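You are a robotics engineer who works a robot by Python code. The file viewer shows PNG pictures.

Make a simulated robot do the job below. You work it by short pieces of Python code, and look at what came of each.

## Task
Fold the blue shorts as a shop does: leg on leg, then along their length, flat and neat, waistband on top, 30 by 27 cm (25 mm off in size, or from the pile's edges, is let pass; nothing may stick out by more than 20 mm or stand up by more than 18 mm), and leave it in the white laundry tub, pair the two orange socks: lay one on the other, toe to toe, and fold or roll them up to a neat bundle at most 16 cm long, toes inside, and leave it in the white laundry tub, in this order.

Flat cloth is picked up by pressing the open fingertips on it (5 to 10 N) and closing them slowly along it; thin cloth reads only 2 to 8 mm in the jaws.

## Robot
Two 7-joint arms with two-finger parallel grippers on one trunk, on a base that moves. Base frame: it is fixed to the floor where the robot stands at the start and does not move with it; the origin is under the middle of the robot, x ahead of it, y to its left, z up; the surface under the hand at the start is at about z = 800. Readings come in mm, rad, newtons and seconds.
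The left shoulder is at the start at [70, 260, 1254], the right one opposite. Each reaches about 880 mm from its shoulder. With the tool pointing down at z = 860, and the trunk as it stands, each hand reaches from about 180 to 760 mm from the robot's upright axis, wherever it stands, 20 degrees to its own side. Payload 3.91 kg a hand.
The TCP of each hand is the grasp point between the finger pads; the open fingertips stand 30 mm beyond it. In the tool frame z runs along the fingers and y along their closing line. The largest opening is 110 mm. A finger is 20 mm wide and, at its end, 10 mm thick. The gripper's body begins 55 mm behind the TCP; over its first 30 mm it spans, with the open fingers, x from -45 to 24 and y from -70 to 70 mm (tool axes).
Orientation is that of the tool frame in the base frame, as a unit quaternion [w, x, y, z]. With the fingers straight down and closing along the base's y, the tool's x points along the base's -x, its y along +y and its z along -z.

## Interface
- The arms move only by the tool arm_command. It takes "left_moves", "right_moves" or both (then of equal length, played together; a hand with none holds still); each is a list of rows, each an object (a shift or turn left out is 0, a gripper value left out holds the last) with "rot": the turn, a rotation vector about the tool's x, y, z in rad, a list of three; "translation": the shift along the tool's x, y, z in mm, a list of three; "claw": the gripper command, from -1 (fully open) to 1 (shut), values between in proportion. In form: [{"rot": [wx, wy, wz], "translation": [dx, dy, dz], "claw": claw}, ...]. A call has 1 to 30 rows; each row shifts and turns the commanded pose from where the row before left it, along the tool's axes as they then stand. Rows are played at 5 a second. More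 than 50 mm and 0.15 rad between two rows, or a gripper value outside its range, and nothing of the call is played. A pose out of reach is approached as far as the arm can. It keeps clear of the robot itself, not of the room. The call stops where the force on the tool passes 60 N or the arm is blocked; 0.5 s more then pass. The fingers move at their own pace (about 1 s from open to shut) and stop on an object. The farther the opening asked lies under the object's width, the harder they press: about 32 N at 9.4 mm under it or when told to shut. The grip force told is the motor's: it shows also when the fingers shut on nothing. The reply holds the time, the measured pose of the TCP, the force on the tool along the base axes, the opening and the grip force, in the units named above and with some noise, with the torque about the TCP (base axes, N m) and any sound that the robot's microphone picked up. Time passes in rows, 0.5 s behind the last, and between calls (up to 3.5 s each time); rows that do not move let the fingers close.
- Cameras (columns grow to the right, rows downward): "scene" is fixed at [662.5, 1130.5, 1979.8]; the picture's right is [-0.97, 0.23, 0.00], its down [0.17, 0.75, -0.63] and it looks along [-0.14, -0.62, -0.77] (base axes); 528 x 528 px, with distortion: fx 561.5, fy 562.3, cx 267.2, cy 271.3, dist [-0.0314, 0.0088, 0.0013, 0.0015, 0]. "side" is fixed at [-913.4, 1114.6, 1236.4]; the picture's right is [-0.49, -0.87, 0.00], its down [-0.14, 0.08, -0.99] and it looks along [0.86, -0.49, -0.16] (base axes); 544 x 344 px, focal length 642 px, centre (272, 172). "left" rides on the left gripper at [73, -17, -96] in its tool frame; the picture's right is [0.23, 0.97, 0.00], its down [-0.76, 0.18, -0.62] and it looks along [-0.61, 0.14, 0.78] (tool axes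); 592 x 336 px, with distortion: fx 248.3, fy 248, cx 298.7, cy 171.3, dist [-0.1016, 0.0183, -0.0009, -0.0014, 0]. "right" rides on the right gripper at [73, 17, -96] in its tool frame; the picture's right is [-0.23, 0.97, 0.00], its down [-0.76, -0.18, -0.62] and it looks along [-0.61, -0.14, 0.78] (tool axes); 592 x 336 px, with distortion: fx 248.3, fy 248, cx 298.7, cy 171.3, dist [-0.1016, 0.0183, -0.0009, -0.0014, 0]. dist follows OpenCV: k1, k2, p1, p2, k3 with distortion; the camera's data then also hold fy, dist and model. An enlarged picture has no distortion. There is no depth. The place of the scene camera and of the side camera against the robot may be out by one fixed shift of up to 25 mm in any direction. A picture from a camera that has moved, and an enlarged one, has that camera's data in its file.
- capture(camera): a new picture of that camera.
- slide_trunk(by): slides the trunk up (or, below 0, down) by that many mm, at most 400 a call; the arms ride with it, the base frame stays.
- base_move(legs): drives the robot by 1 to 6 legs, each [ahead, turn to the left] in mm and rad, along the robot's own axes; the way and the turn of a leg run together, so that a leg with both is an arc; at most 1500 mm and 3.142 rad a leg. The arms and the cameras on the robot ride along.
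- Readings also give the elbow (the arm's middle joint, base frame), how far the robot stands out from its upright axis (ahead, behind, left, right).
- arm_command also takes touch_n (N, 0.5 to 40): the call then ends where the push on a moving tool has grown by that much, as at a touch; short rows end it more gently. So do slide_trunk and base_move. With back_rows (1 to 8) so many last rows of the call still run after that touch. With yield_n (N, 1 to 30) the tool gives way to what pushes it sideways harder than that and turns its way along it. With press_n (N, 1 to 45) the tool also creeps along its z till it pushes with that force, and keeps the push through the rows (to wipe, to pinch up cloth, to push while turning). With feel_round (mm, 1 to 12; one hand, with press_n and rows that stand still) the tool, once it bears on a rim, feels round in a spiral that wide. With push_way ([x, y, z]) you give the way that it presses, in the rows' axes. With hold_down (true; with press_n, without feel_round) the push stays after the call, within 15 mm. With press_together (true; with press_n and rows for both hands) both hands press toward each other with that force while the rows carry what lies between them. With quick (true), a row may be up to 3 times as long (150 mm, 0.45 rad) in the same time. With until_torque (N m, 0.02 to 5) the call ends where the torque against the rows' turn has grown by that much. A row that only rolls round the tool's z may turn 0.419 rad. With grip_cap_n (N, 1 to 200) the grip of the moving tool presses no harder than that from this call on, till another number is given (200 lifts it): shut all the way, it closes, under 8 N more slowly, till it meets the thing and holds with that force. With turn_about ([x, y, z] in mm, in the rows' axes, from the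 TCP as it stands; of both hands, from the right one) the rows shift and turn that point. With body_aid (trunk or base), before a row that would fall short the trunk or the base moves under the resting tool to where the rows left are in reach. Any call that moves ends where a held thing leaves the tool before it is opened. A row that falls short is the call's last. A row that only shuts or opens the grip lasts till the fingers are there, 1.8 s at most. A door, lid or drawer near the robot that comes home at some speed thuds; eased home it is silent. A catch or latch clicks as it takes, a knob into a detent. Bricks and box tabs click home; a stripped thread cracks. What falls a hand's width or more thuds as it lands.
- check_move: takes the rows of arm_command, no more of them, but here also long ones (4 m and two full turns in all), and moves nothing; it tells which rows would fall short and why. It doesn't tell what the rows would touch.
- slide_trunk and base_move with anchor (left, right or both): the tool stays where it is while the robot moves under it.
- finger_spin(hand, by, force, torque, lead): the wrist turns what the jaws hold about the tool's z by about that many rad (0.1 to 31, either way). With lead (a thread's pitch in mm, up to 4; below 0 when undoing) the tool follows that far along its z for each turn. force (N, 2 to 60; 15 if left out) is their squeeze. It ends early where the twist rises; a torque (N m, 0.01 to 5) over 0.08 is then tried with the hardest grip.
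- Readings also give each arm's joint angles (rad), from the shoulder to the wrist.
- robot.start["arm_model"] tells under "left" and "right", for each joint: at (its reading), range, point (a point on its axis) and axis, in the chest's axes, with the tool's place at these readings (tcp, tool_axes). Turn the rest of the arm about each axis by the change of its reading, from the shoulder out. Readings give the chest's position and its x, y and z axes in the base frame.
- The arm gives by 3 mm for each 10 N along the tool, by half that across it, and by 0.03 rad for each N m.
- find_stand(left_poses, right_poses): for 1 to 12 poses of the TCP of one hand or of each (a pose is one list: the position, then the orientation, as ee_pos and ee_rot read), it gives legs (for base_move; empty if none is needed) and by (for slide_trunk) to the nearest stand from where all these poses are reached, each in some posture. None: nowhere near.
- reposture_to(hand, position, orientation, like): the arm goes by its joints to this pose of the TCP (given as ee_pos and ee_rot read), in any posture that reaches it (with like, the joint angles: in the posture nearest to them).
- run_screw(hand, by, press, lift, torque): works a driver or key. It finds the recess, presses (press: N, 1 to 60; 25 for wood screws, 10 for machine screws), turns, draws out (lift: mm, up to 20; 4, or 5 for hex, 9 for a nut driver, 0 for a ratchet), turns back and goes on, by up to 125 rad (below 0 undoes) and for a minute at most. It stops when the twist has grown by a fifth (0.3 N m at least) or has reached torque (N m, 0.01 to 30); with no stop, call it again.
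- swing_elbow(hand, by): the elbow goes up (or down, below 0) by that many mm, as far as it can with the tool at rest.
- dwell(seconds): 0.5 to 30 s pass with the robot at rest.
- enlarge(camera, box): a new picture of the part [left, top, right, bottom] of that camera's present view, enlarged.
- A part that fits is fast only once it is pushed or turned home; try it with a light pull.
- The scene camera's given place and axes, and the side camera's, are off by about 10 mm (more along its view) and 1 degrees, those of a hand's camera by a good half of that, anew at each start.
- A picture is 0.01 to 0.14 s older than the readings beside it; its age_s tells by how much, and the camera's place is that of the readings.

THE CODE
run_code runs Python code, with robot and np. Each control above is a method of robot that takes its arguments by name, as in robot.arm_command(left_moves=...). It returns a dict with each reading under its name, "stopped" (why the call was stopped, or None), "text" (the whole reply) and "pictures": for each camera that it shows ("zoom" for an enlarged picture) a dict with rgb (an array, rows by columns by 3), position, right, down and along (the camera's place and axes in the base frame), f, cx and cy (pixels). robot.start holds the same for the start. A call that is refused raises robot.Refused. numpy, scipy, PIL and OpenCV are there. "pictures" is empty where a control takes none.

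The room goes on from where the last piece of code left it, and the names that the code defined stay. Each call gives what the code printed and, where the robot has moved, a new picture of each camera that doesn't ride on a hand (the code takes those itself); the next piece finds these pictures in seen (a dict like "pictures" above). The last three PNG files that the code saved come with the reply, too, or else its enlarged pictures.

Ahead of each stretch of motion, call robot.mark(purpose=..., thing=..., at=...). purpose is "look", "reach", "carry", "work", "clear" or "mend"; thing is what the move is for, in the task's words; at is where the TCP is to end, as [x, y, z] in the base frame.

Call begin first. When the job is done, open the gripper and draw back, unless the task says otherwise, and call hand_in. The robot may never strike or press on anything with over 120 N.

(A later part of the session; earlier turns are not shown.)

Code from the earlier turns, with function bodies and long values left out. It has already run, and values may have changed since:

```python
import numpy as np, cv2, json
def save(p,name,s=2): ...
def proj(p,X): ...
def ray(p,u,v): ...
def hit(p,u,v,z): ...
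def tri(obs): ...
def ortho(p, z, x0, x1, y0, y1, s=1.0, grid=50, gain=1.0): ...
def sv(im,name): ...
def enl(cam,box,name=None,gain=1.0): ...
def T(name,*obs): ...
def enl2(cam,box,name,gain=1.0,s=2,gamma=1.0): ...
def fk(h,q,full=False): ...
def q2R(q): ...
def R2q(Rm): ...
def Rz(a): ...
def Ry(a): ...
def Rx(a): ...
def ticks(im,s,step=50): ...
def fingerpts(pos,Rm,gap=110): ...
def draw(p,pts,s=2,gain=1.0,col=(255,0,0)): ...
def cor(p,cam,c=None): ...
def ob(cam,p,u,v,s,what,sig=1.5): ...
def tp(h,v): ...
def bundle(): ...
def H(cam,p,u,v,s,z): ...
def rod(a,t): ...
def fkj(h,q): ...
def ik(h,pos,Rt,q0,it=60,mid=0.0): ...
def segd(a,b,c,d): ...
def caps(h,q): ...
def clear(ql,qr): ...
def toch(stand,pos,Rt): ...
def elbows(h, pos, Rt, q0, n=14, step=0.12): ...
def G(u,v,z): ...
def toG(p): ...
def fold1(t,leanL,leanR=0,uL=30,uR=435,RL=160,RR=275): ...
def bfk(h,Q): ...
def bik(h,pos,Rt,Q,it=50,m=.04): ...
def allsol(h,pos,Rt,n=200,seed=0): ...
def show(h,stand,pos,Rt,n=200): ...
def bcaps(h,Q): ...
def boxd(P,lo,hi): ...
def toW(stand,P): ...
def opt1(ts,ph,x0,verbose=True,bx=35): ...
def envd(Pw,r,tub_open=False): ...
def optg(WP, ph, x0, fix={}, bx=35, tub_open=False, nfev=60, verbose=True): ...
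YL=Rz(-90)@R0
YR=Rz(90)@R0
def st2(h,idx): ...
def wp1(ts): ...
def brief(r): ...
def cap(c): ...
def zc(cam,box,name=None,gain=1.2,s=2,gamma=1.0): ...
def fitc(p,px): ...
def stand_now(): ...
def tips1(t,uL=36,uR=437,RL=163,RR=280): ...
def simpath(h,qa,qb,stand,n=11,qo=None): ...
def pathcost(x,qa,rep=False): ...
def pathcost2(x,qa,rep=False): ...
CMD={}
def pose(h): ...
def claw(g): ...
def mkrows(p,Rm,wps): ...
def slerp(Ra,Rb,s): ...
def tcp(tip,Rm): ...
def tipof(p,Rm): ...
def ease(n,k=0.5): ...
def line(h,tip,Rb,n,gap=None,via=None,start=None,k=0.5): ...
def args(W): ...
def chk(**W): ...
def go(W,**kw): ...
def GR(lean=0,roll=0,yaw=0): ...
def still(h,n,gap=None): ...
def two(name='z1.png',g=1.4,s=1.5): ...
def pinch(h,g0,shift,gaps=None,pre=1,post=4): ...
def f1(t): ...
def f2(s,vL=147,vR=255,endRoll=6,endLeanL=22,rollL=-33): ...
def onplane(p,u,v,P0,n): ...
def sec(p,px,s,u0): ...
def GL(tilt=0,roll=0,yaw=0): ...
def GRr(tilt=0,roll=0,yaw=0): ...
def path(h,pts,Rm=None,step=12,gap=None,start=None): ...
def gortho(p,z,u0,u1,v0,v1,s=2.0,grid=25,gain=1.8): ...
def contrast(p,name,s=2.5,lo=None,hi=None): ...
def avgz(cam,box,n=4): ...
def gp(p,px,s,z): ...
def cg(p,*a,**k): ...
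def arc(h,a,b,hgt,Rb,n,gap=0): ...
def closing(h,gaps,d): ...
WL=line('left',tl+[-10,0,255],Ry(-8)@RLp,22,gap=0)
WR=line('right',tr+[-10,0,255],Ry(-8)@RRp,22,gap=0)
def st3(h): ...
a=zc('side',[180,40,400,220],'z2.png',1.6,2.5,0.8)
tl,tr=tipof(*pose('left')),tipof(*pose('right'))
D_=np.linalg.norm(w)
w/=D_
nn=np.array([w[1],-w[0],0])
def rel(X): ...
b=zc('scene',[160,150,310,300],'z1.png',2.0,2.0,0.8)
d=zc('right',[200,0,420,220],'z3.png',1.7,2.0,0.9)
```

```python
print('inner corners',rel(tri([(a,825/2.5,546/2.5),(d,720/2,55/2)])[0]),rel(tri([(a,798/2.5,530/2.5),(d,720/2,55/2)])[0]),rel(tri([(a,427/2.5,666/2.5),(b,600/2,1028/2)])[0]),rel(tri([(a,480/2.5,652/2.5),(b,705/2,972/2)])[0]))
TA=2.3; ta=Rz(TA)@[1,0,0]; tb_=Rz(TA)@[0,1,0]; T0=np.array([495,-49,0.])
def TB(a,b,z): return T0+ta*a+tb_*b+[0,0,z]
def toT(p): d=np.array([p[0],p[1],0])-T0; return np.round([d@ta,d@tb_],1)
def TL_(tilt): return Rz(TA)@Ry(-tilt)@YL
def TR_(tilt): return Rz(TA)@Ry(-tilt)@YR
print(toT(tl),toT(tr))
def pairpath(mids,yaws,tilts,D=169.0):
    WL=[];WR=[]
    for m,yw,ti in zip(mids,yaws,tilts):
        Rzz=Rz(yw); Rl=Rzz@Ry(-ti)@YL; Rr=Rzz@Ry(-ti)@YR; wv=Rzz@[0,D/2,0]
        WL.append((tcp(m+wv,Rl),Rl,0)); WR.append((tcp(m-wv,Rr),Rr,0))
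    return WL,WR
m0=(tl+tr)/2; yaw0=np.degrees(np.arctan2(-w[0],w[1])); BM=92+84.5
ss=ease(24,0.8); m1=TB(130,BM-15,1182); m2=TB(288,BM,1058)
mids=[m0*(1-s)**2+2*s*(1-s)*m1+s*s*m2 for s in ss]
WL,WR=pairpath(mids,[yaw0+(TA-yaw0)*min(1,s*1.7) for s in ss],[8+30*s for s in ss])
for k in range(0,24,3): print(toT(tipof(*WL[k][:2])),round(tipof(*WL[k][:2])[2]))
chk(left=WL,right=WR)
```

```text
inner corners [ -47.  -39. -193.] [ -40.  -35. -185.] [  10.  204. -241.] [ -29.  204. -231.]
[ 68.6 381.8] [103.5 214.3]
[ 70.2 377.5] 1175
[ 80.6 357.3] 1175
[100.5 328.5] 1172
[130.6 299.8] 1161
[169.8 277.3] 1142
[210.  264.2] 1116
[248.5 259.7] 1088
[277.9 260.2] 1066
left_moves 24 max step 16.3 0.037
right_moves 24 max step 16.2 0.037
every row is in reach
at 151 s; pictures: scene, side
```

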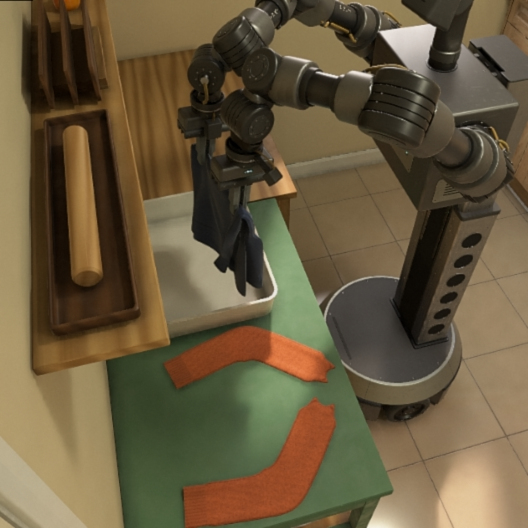

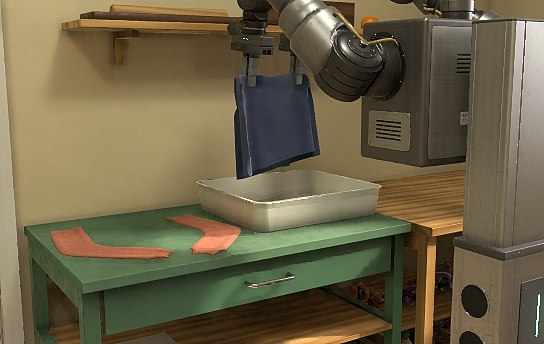

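```python
BM=85+84.5
m1=TB(130,BM-15,1182); m2=TB(288,BM,1058)
mids=[m0*(1-s)**2+2*s*(1-s)*m1+s*s*m2 for s in ss]
WL,WR=pairpath(mids,[yaw0+(TA-yaw0)*min(1,s*1.7) for s in ss],[8+30*s for s in ss])
robot.mark(purpose='carry',thing='blue shorts into the white laundry tub',at=[float(v) for v in tcp(TB(82,85,833),TR_(23))])
r=go({'left':WL,'right':WR})
La,Ra=two()
a=zc('side',[180,80,400,240],'z2.png',1.5,2.5,0.8)
print(np.round(La['position']),np.round(Ra['position']))
```

```text
t 156.6 stopped: None
left tip [ 771.9  216.4 1057.6] z [ 0.62  0.03 -0.79] y [0.79 0.04 0.62] F [0.3, -0.4, -0.5] gap 6.6 21.8 q [ 1.96 -0.05 -2.24  1.06 -0.87  0.05  1.24] elb [413.0, 355.0, 1348.0]
right tip [ 778.7   47.4 1057.8] z [ 0.62  0.03 -0.79] y [-0.79 -0.03 -0.62] F [-0.4, -0.2, -1.6] gap 7.0 27.0 q [ 1.94  0.08 -2.13  1.14 -0.92 -0.05  1.13] elb [437.0, -125.0, 1342.9]
base [-5.1, 123.8, 0.041] chest [-3.3, 123.2, 1223.2]
["left joints allow a turn about the tool's z of: [4.363, -5.411]", "right joints allow a turn about the tool's z of: [5.585, -4.363]", 'stops so far: 3']
[ 674.  287. 1150.] [ 700.  -26. 1145.]
at 158 s; pictures: scene, side, z1.png, z2.png
```

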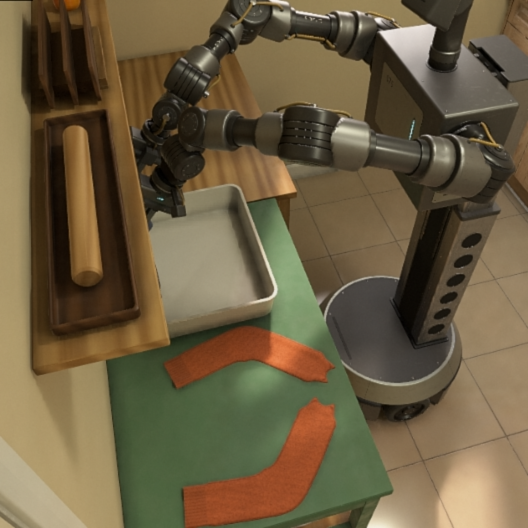

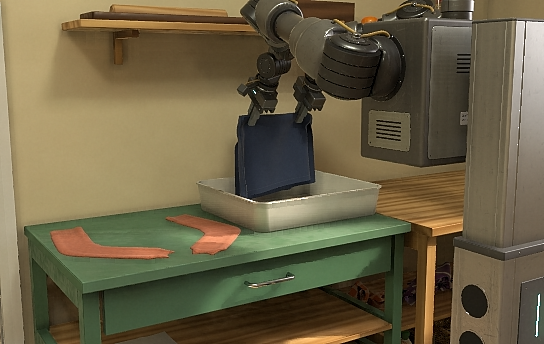

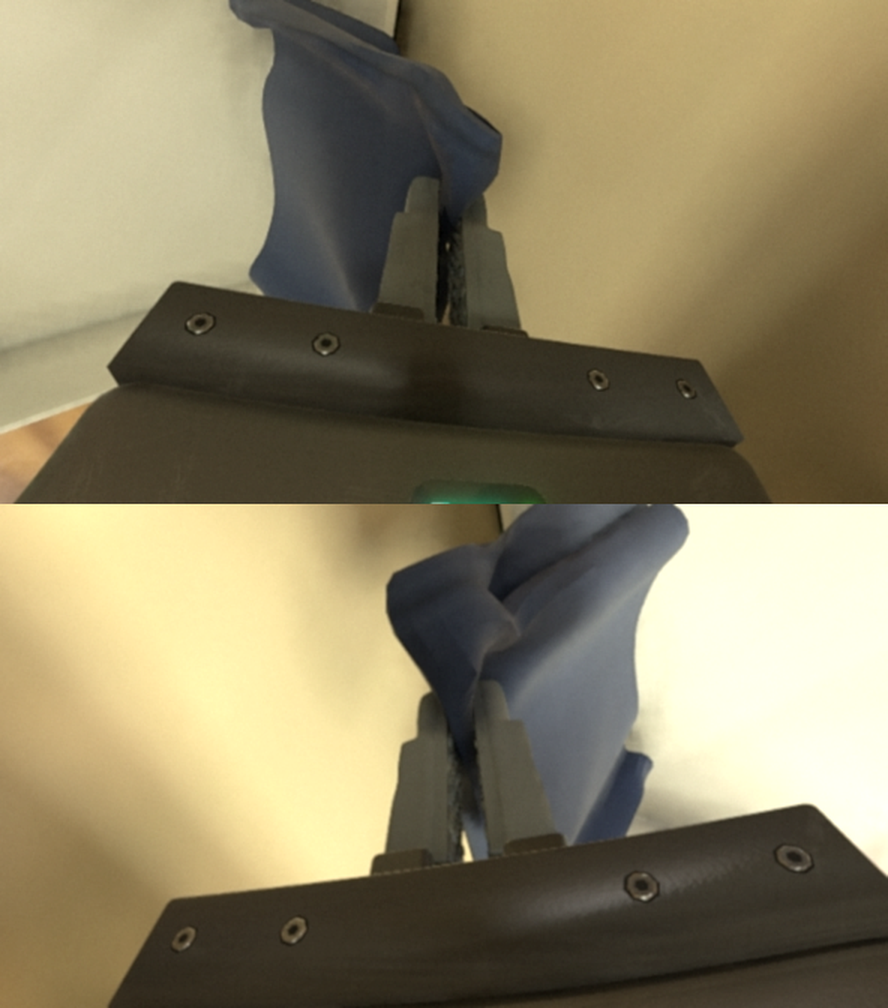

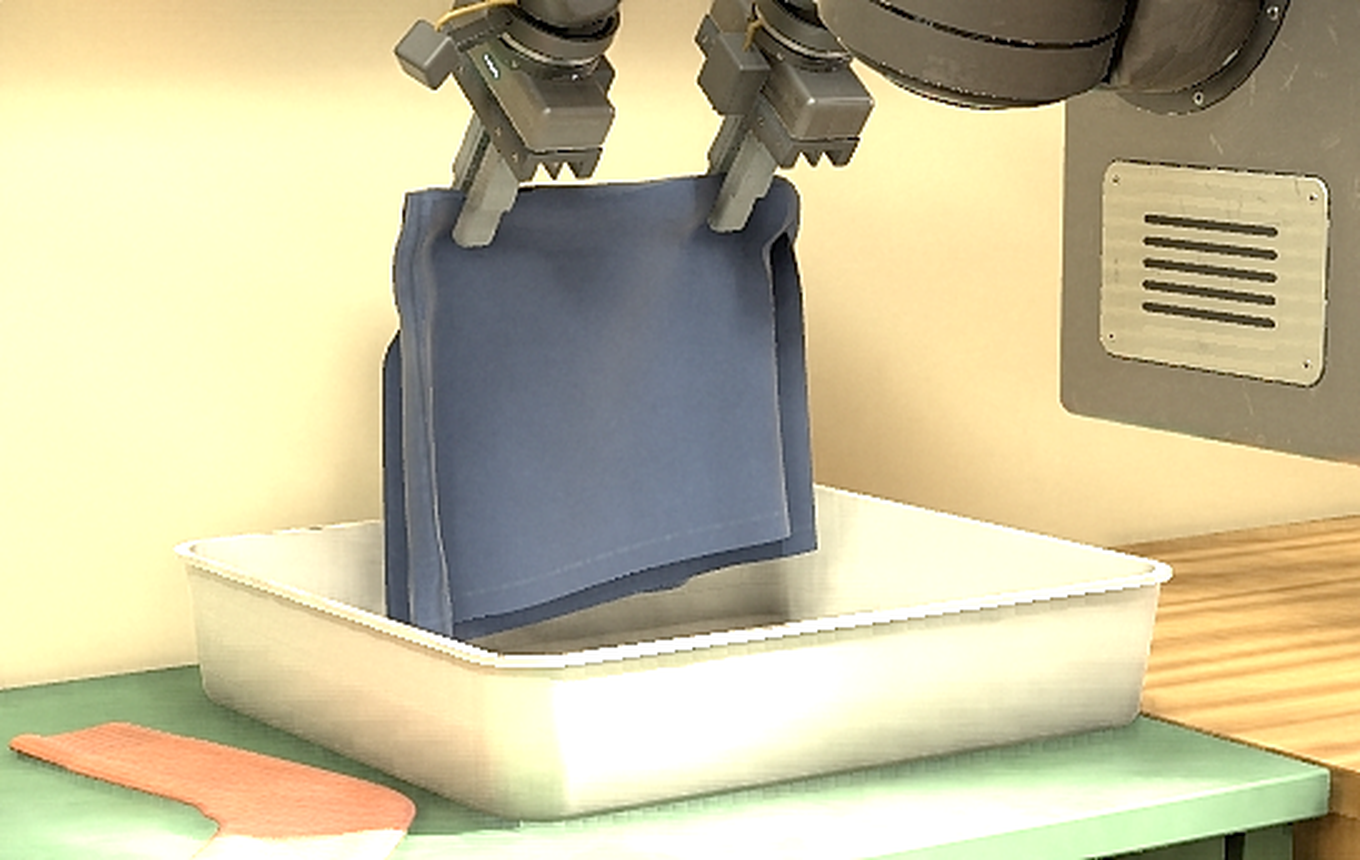

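```python
import inspect
print(CMD)
print(pose('left'), pose('right'))
print(TA, ta, tb_, BM)
zc('side',[180,80,400,240],'z2.png')
zc('scene',[120,170,300,350],'z3.png')
La,Ra=two()
```

```text
{'left': (array([ 754.11954563,  215.61210465, 1081.64032261]), array([[-4.01317925e-02,  7.87375928e-01,  6.15165495e-01],
       [ 9.99194395e-01,  3.16242841e-02,  2.47075986e-02],
       [-1.36704309e-16,  6.15661475e-01, -7.88010754e-01]])), 'right': (array([ 760.90181856,   46.74825188, 1081.64032261]), array([[ 4.01317925e-02, -7.87375928e-01,  6.15165495e-01],
       [-9.99194395e-01, -3.16242841e-02,  2.47075986e-02],
       [-1.36704309e-16, -6.15661475e-01, -7.88010754e-01]]))}
(array([ 753.4,  215.6, 1081.2]), array([[-0.04426446,  0.78640791,  0.61611951],
       [ 0.99901821,  0.0359598 ,  0.02587473],
       [-0.00180745,  0.61665994, -0.78722757]])) (array([ 760.2,   46.6, 1081.4]), array([[ 0.0393734 , -0.78578532,  0.61724482],
       [-0.99922366, -0.03012932,  0.02538322],
       [-0.0013486 , -0.61776505, -0.78636157]]))
2.3 [0.9991944  0.04013179 0.        ] [-0.04013179  0.9991944   0.        ] 169.5
at 158 s; pictures: z2.png, z3.png, z1.png
```

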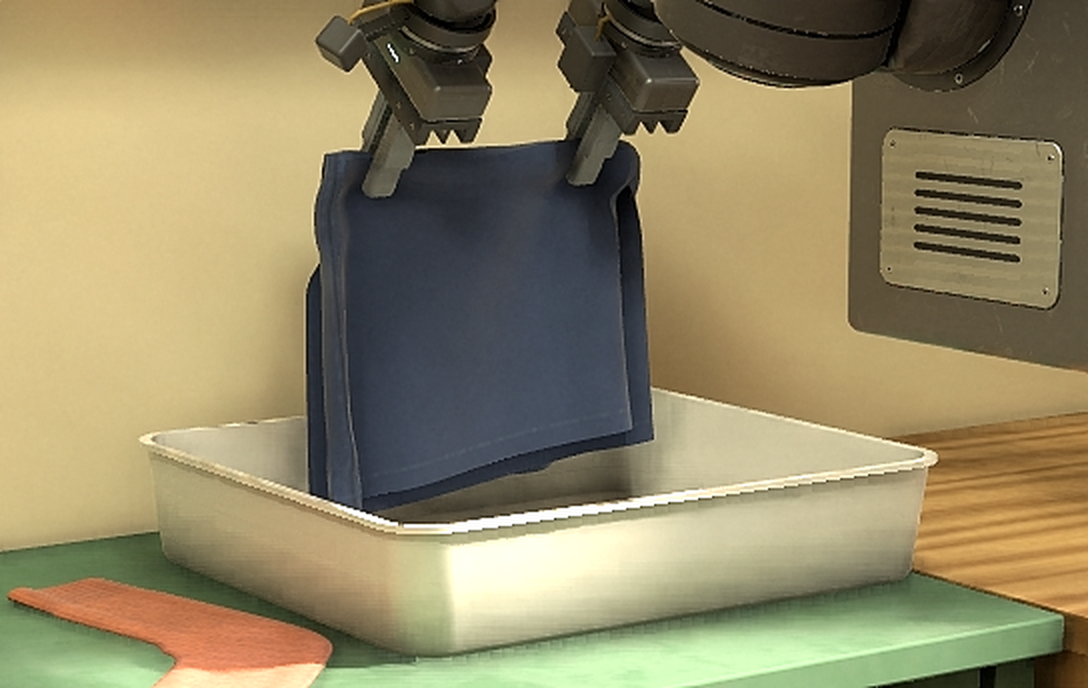

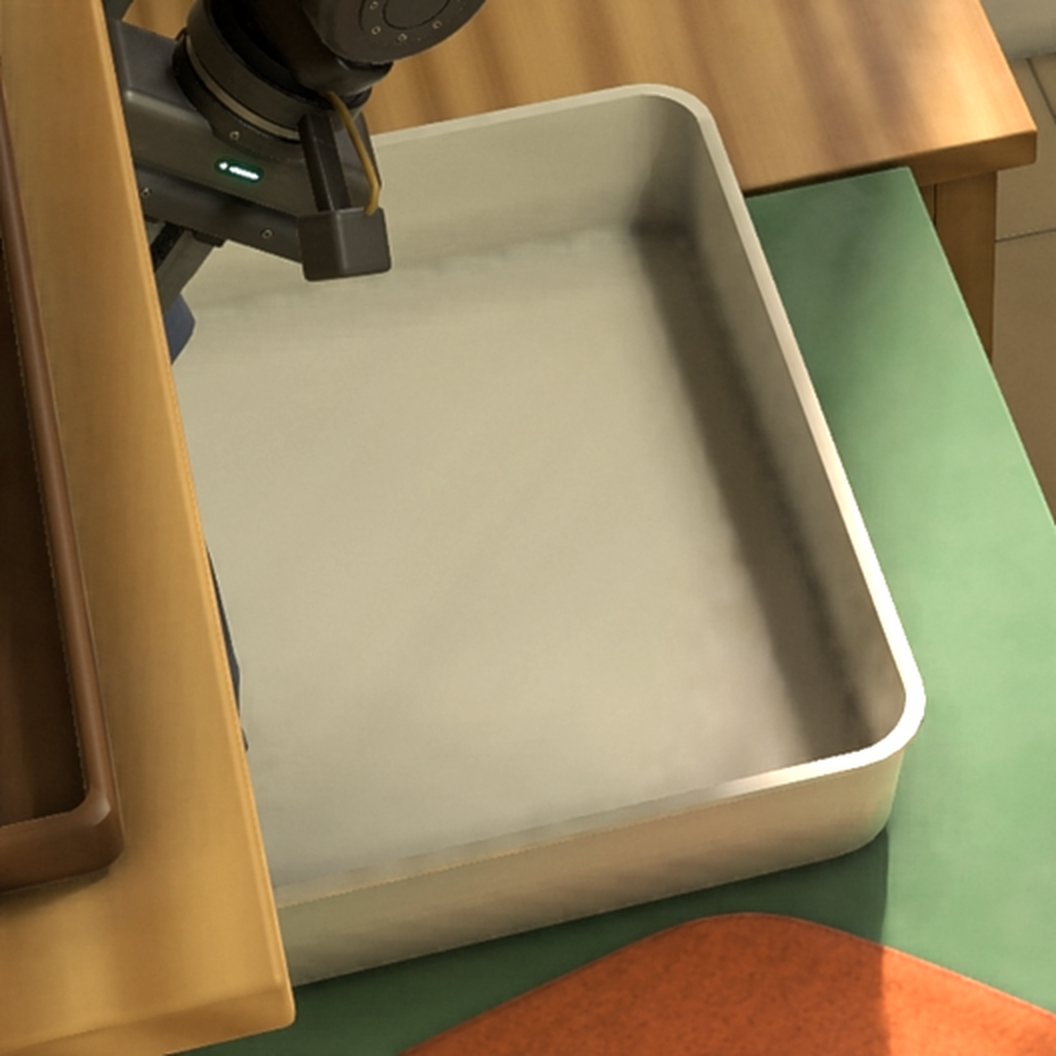

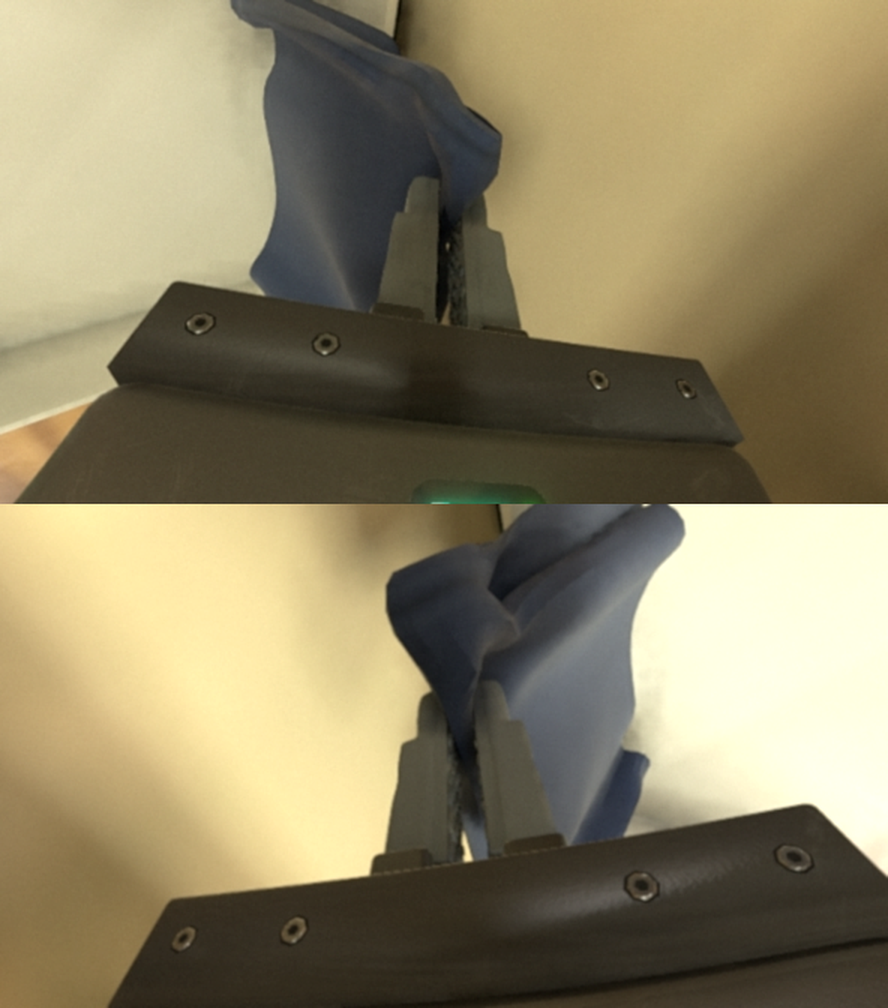

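```python
from scipy.interpolate import PchipInterpolator
K=np.array([(288,1058,38),(283,1046,38),(262,1033,38),(235,1016,38),(200,990,37),(160,955,35),(120,915,30),(88,878,24),(66,848,17),(54,829,13)],float)
sK=np.r_[0,np.cumsum(np.linalg.norm(np.diff(K[:,:2],axis=0),axis=1))]
fK=PchipInterpolator(sK,K)
print(sK)
def layrows(s0,s1,n,k=0.5):
    ss=s0+(s1-s0)*np.array(ease(n,k)); Q=fK(ss)
    return pairpath([TB(q[0],BM,q[1]) for q in Q],[TA]*n,list(Q[:,2]))
WL,WR=layrows(0,sK[-1],28)
chk(left=WL,right=WR)
```

```text
[  0.          13.          37.69817807  69.60429034 113.20474905
 166.35547811 222.92402061 271.84231984 309.04447032 331.51667537]
left_moves 28 max step 14.4 0.037
right_moves 28 max step 14.4 0.037
every row is in reach
at 158 s; pictures: scene, side
```

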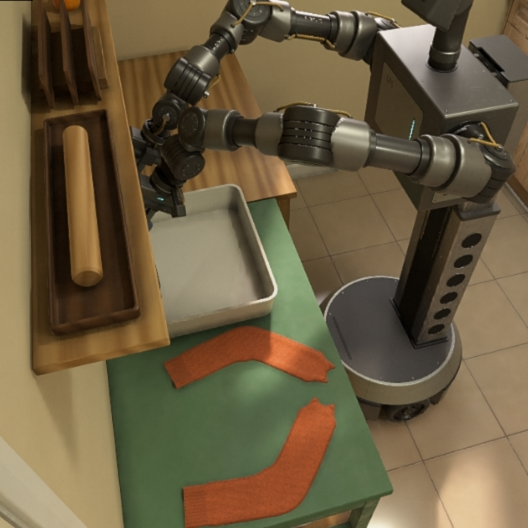

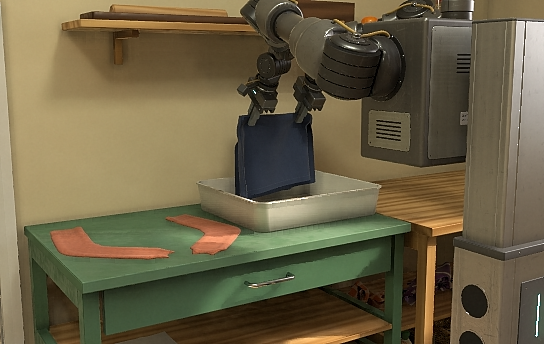

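```python
robot.mark(purpose="carry",thing="blue shorts",at=[float(v) for v in WL[-1][0]])
WL,WR=layrows(0,125,14,0.4)
r=go({'left':WL,'right':WR})
zc('side',[180,80,400,240],'z2.png',gain=1.5)
zc('scene',[120,170,300,350],'z3.png',gain=1.5)
La,Ra=two()
```

```text
t 161.0 stopped: None
left tip [675.7 212.6 982.3] z [ 0.59  0.03 -0.8 ] y [0.8  0.03 0.6 ] F [0.0, -0.2, -0.3] gap 6.6 21.4 q [ 1.88  0.07 -2.1   1.52 -1.01 -0.3   1.46] elb [421.0, 399.0, 1326.0]
right tip [682.3  43.7 982.4] z [ 0.6   0.03 -0.8 ] y [-0.8  -0.03 -0.6 ] F [-0.2, -0.1, -0.8] gap 7.0 26.7 q [ 1.9   0.18 -2.12  1.61 -0.97 -0.33  1.41] elb [440.0, -163.0, 1329.0]
base [-5.1, 123.8, 0.041] chest [-3.0, 123.1, 1224.3]
["left joints allow a turn about the tool's z of: [4.712, -1.745]", "right joints allow a turn about the tool's z of: [1.745, -4.538]", 'stops so far: 3']
at 161 s; pictures: scene, side, z2.png, z3.png, z1.png
```

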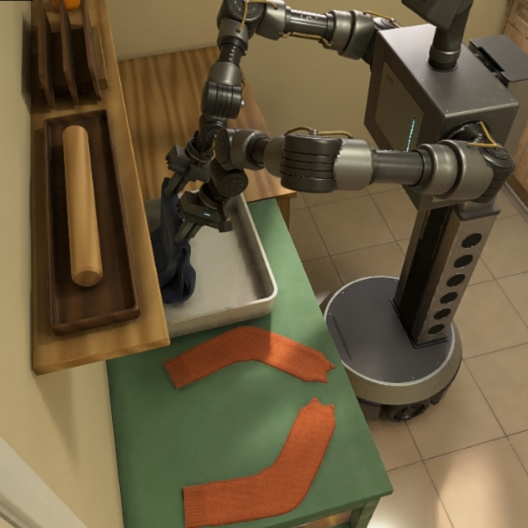

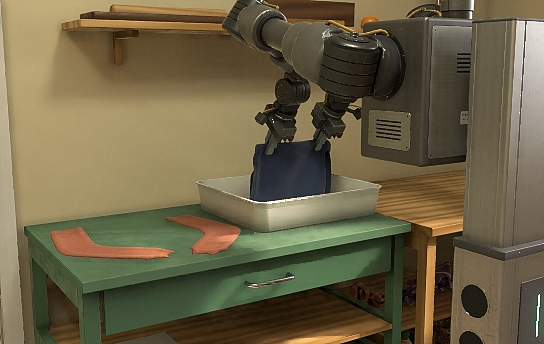

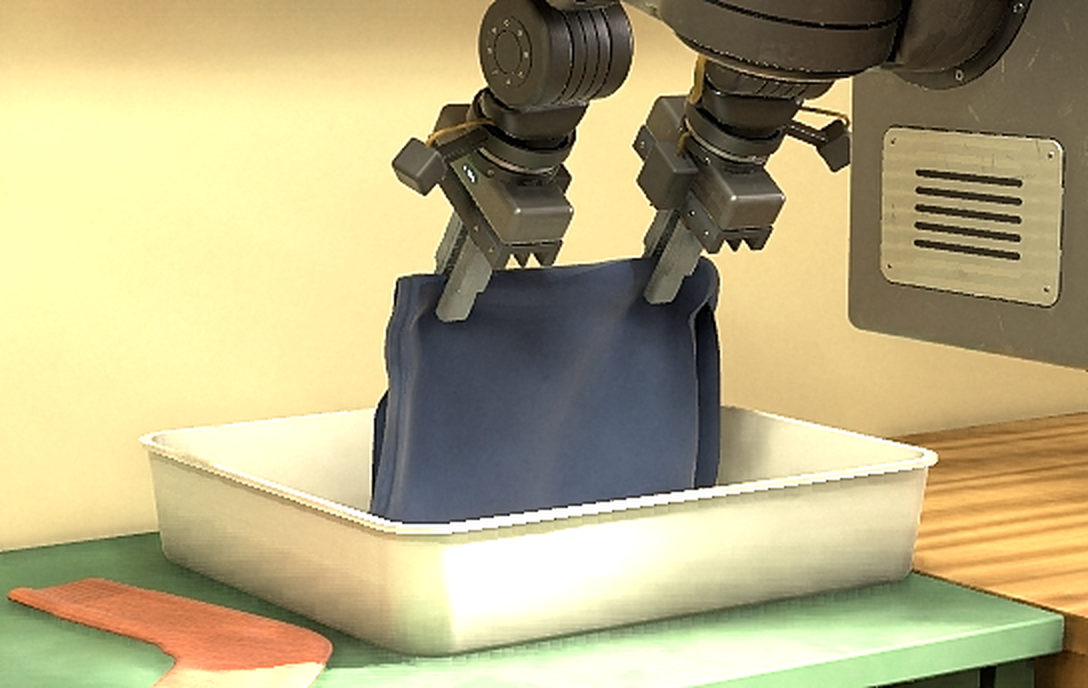

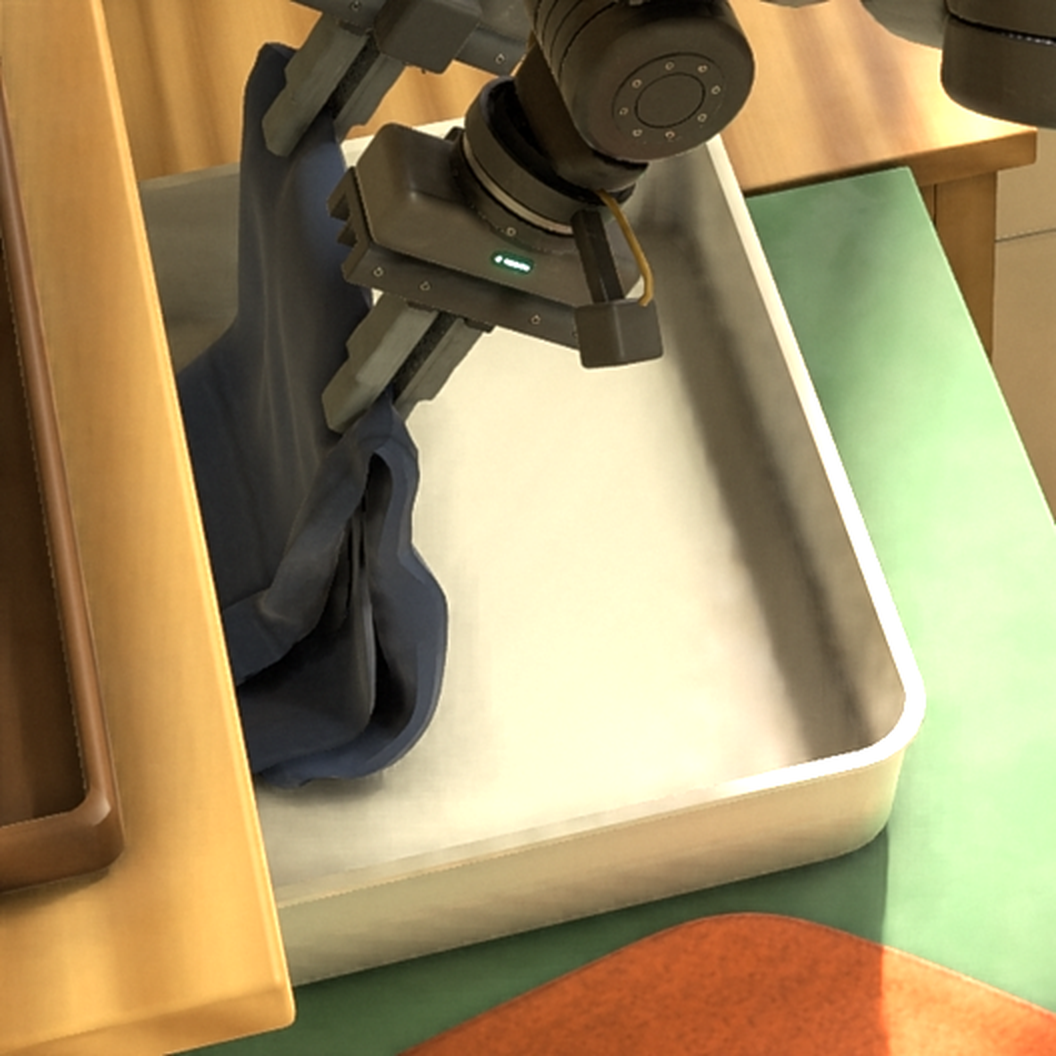

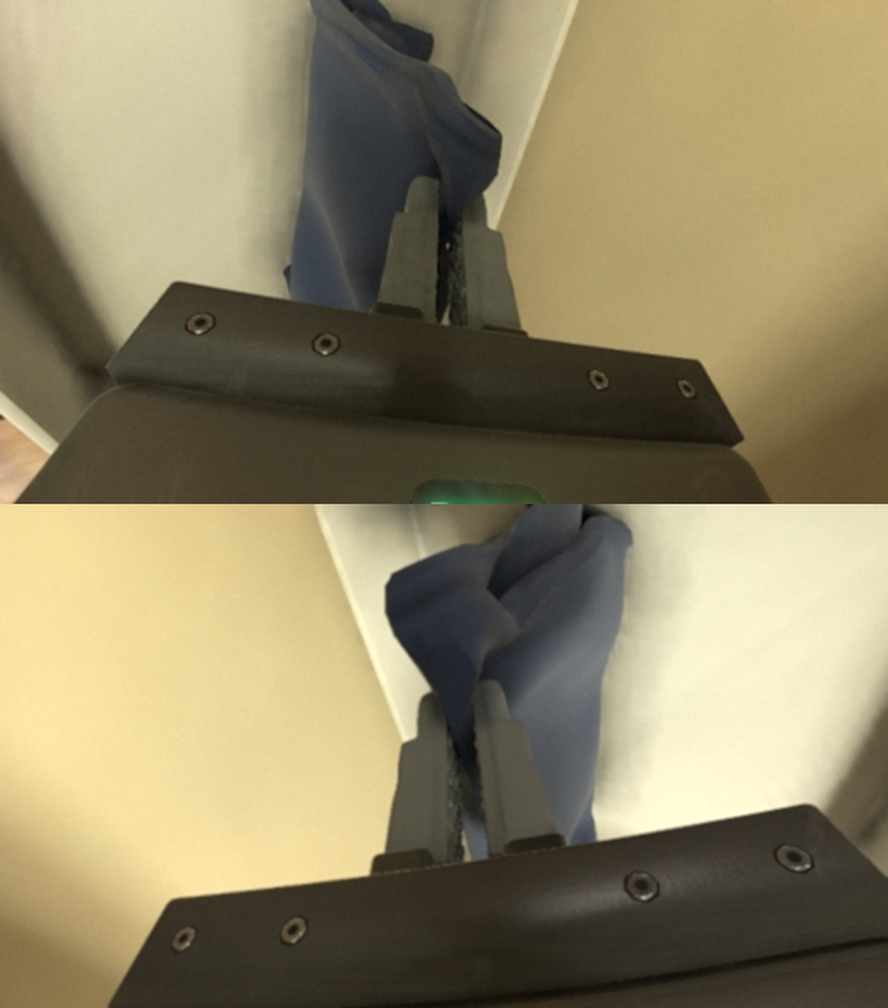

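```python
zc('scene',[140,220,228,308],'z2.png',gain=1.6,gamma=0.7)
a=zc('left',[150,0,350,113],None); b=zc('right',[280,0,480,113],None)
im=np.vstack([a['rgb'],b['rgb']]); save(np.clip(255*(im/255.)**0.7*1.3,0,255).astype(np.uint8),'z3.png',1.5)
```

```text
at 161 s; pictures: z2.png, z3.png
```

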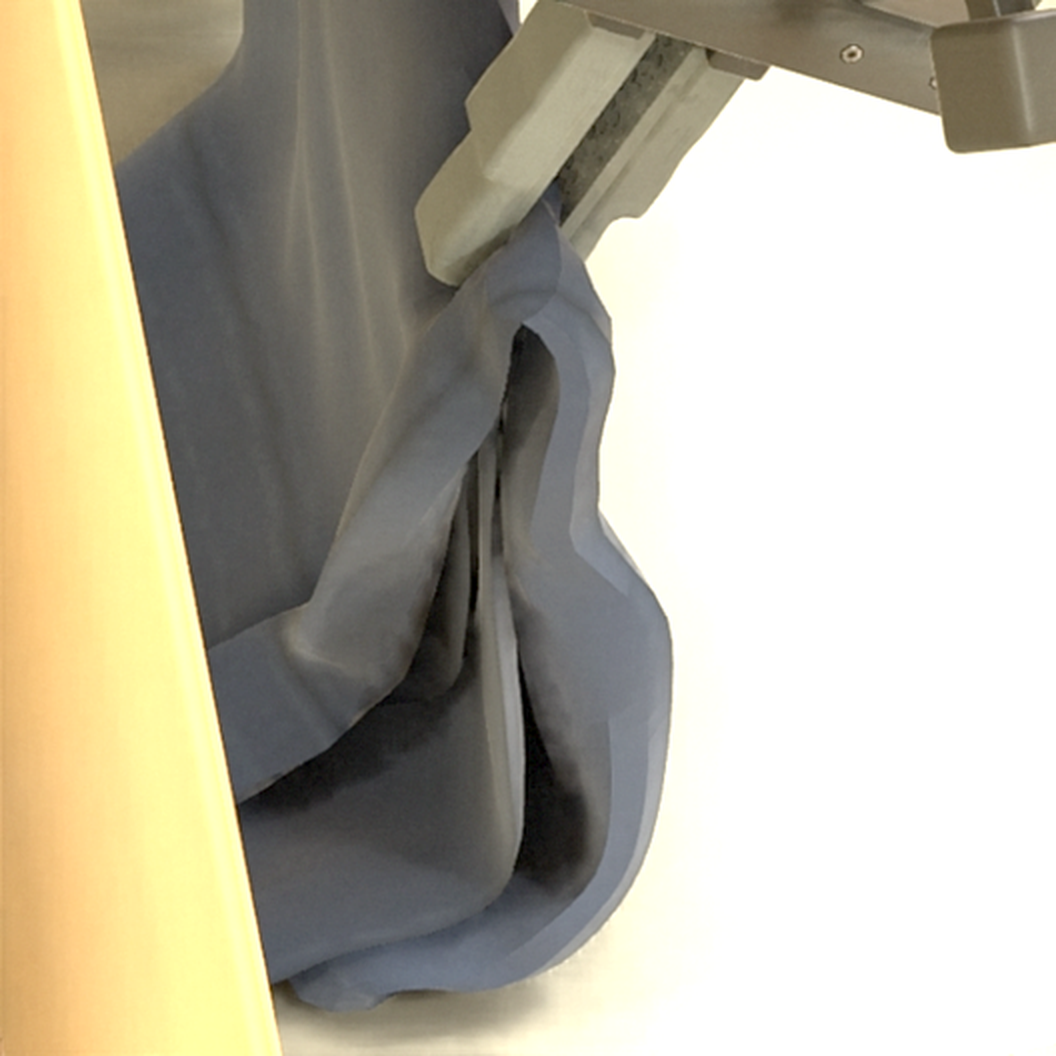

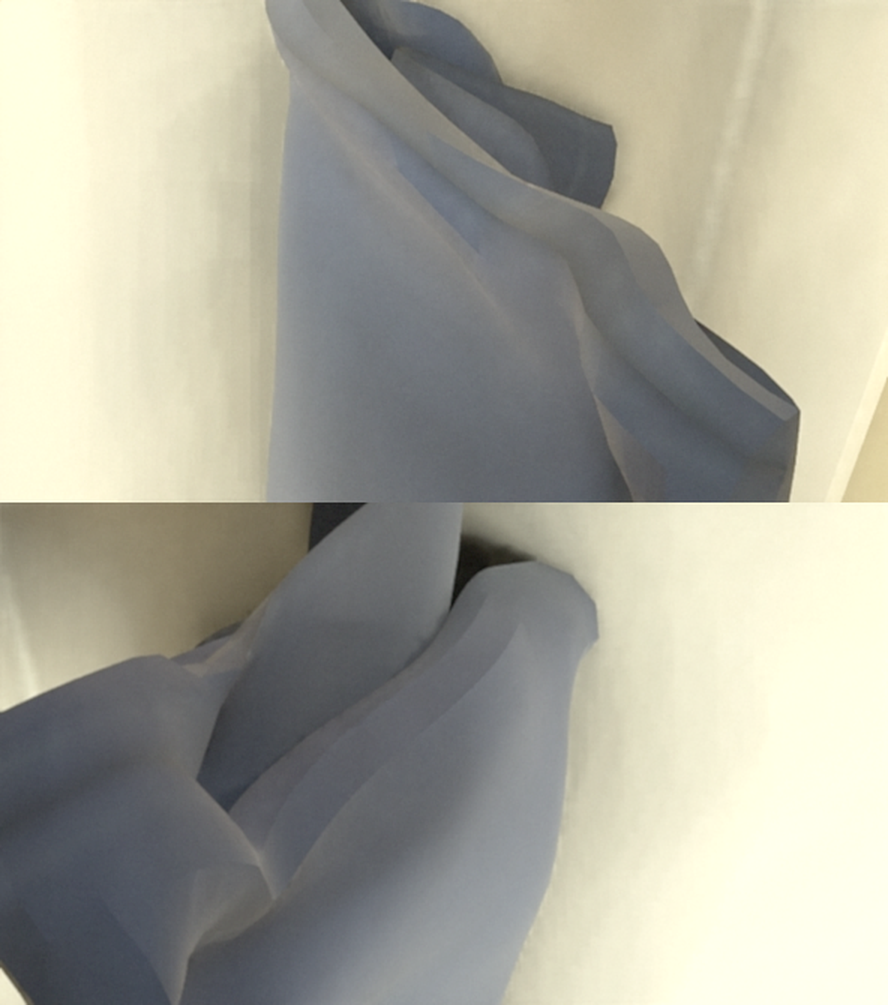

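```python
q0=fK(125.0); print(q0)
K=np.array([q0,(165,971,36),(135,947,33),(108,916,29),(84,880,23),(66,848,17),(54,829,13)],float)
sK=np.r_[0,np.cumsum(np.linalg.norm(np.diff(K[:,:2],axis=0),axis=1))]
fK=PchipInterpolator(sK,K); print(sK)
WL,WR=layrows(0,sK[3],10,0.4)
r=go({'left':WL,'right':WR})
zc('scene',[120,170,300,350],'z3.png',gain=1.4,gamma=0.8)
La,Ra=two()
```

```text
[190.89666634 982.52028288  36.65338192]
[  0.          28.34350446  66.76224989 107.87185947 151.13847477
 187.85359428 210.32579933]
t 163.7 stopped: None
left tip [592.8 209.3 916.5] z [ 0.48  0.02 -0.88] y [0.87 0.04 0.48] F [0.1, -0.1, -0.2] gap 6.6 21.8 q [ 1.82  0.07 -2.12  1.73 -1.04 -0.34  1.65] elb [427.0, 401.0, 1302.0]
right tip [599.6  40.8 916.6] z [ 0.49  0.02 -0.87] y [-0.87 -0.04 -0.49] F [0.1, 0.1, -0.7] gap 7.0 26.4 q [ 1.83  0.18 -2.13  1.81 -1.03 -0.38  1.59] elb [447.0, -163.0, 1303.0]
base [-5.1, 123.8, 0.041] chest [-3.0, 123.3, 1223.3]
["left joints allow a turn about the tool's z of: [4.712, -1.396]", "right joints allow a turn about the tool's z of: [1.571, -4.712]", 'stops so far: 3']
at 164 s; pictures: scene, side, z3.png, z1.png
```

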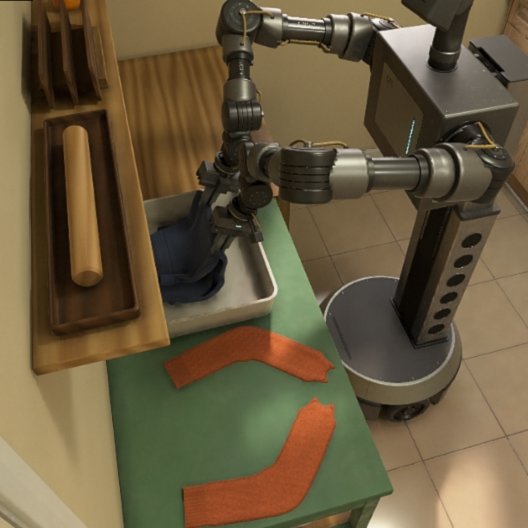

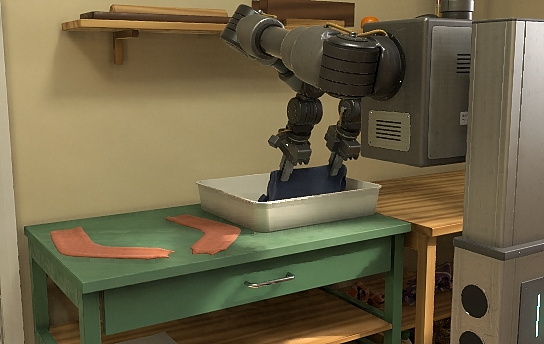

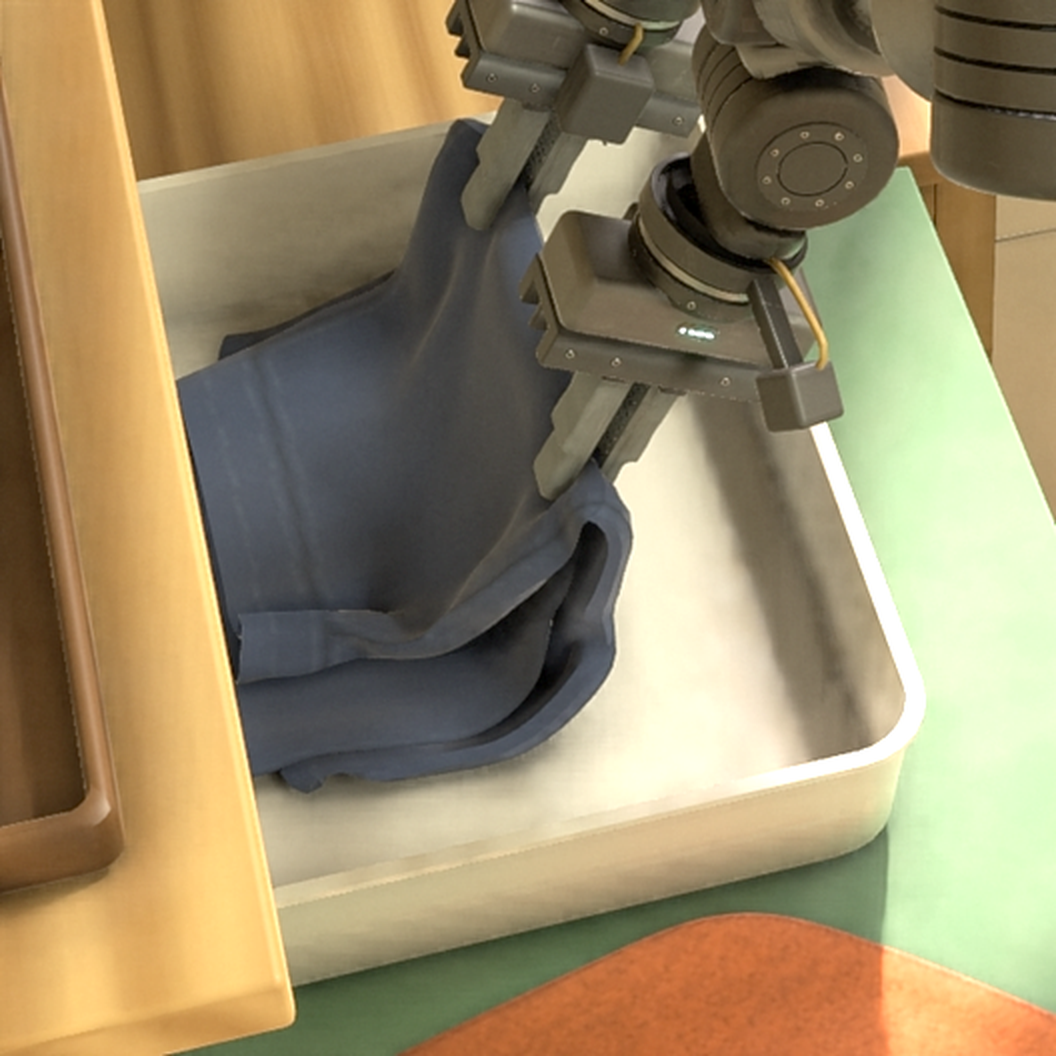

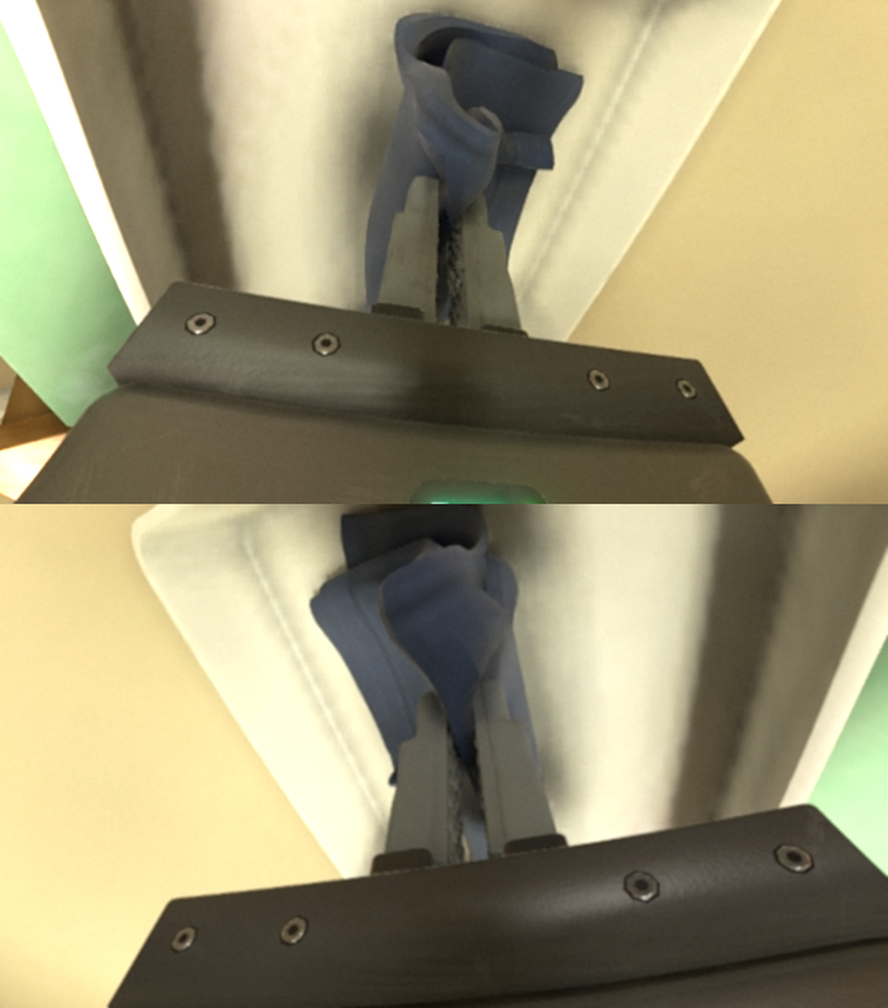

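```python
zc('scene',[145,230,233,318],'z2.png',gain=1.6,gamma=0.7)
a=zc('left',[240,0,440,150],None); b=zc('right',[180,0,380,150],None)
print(a['rgb'].shape)
im=np.vstack([a['rgb'],b['rgb']]); save(np.clip(255*(im/255.)**0.7*1.4,0,255).astype(np.uint8),'z3.png',1.5)
S=zc('scene',[120,170,300,350],None)
save(ortho(S,812,480,850,-60,360,2.2,50,1.8),'z1.png',1)
```

```text
(335, 592, 3)
at 164 s; pictures: z2.png, z3.png, z1.png
```

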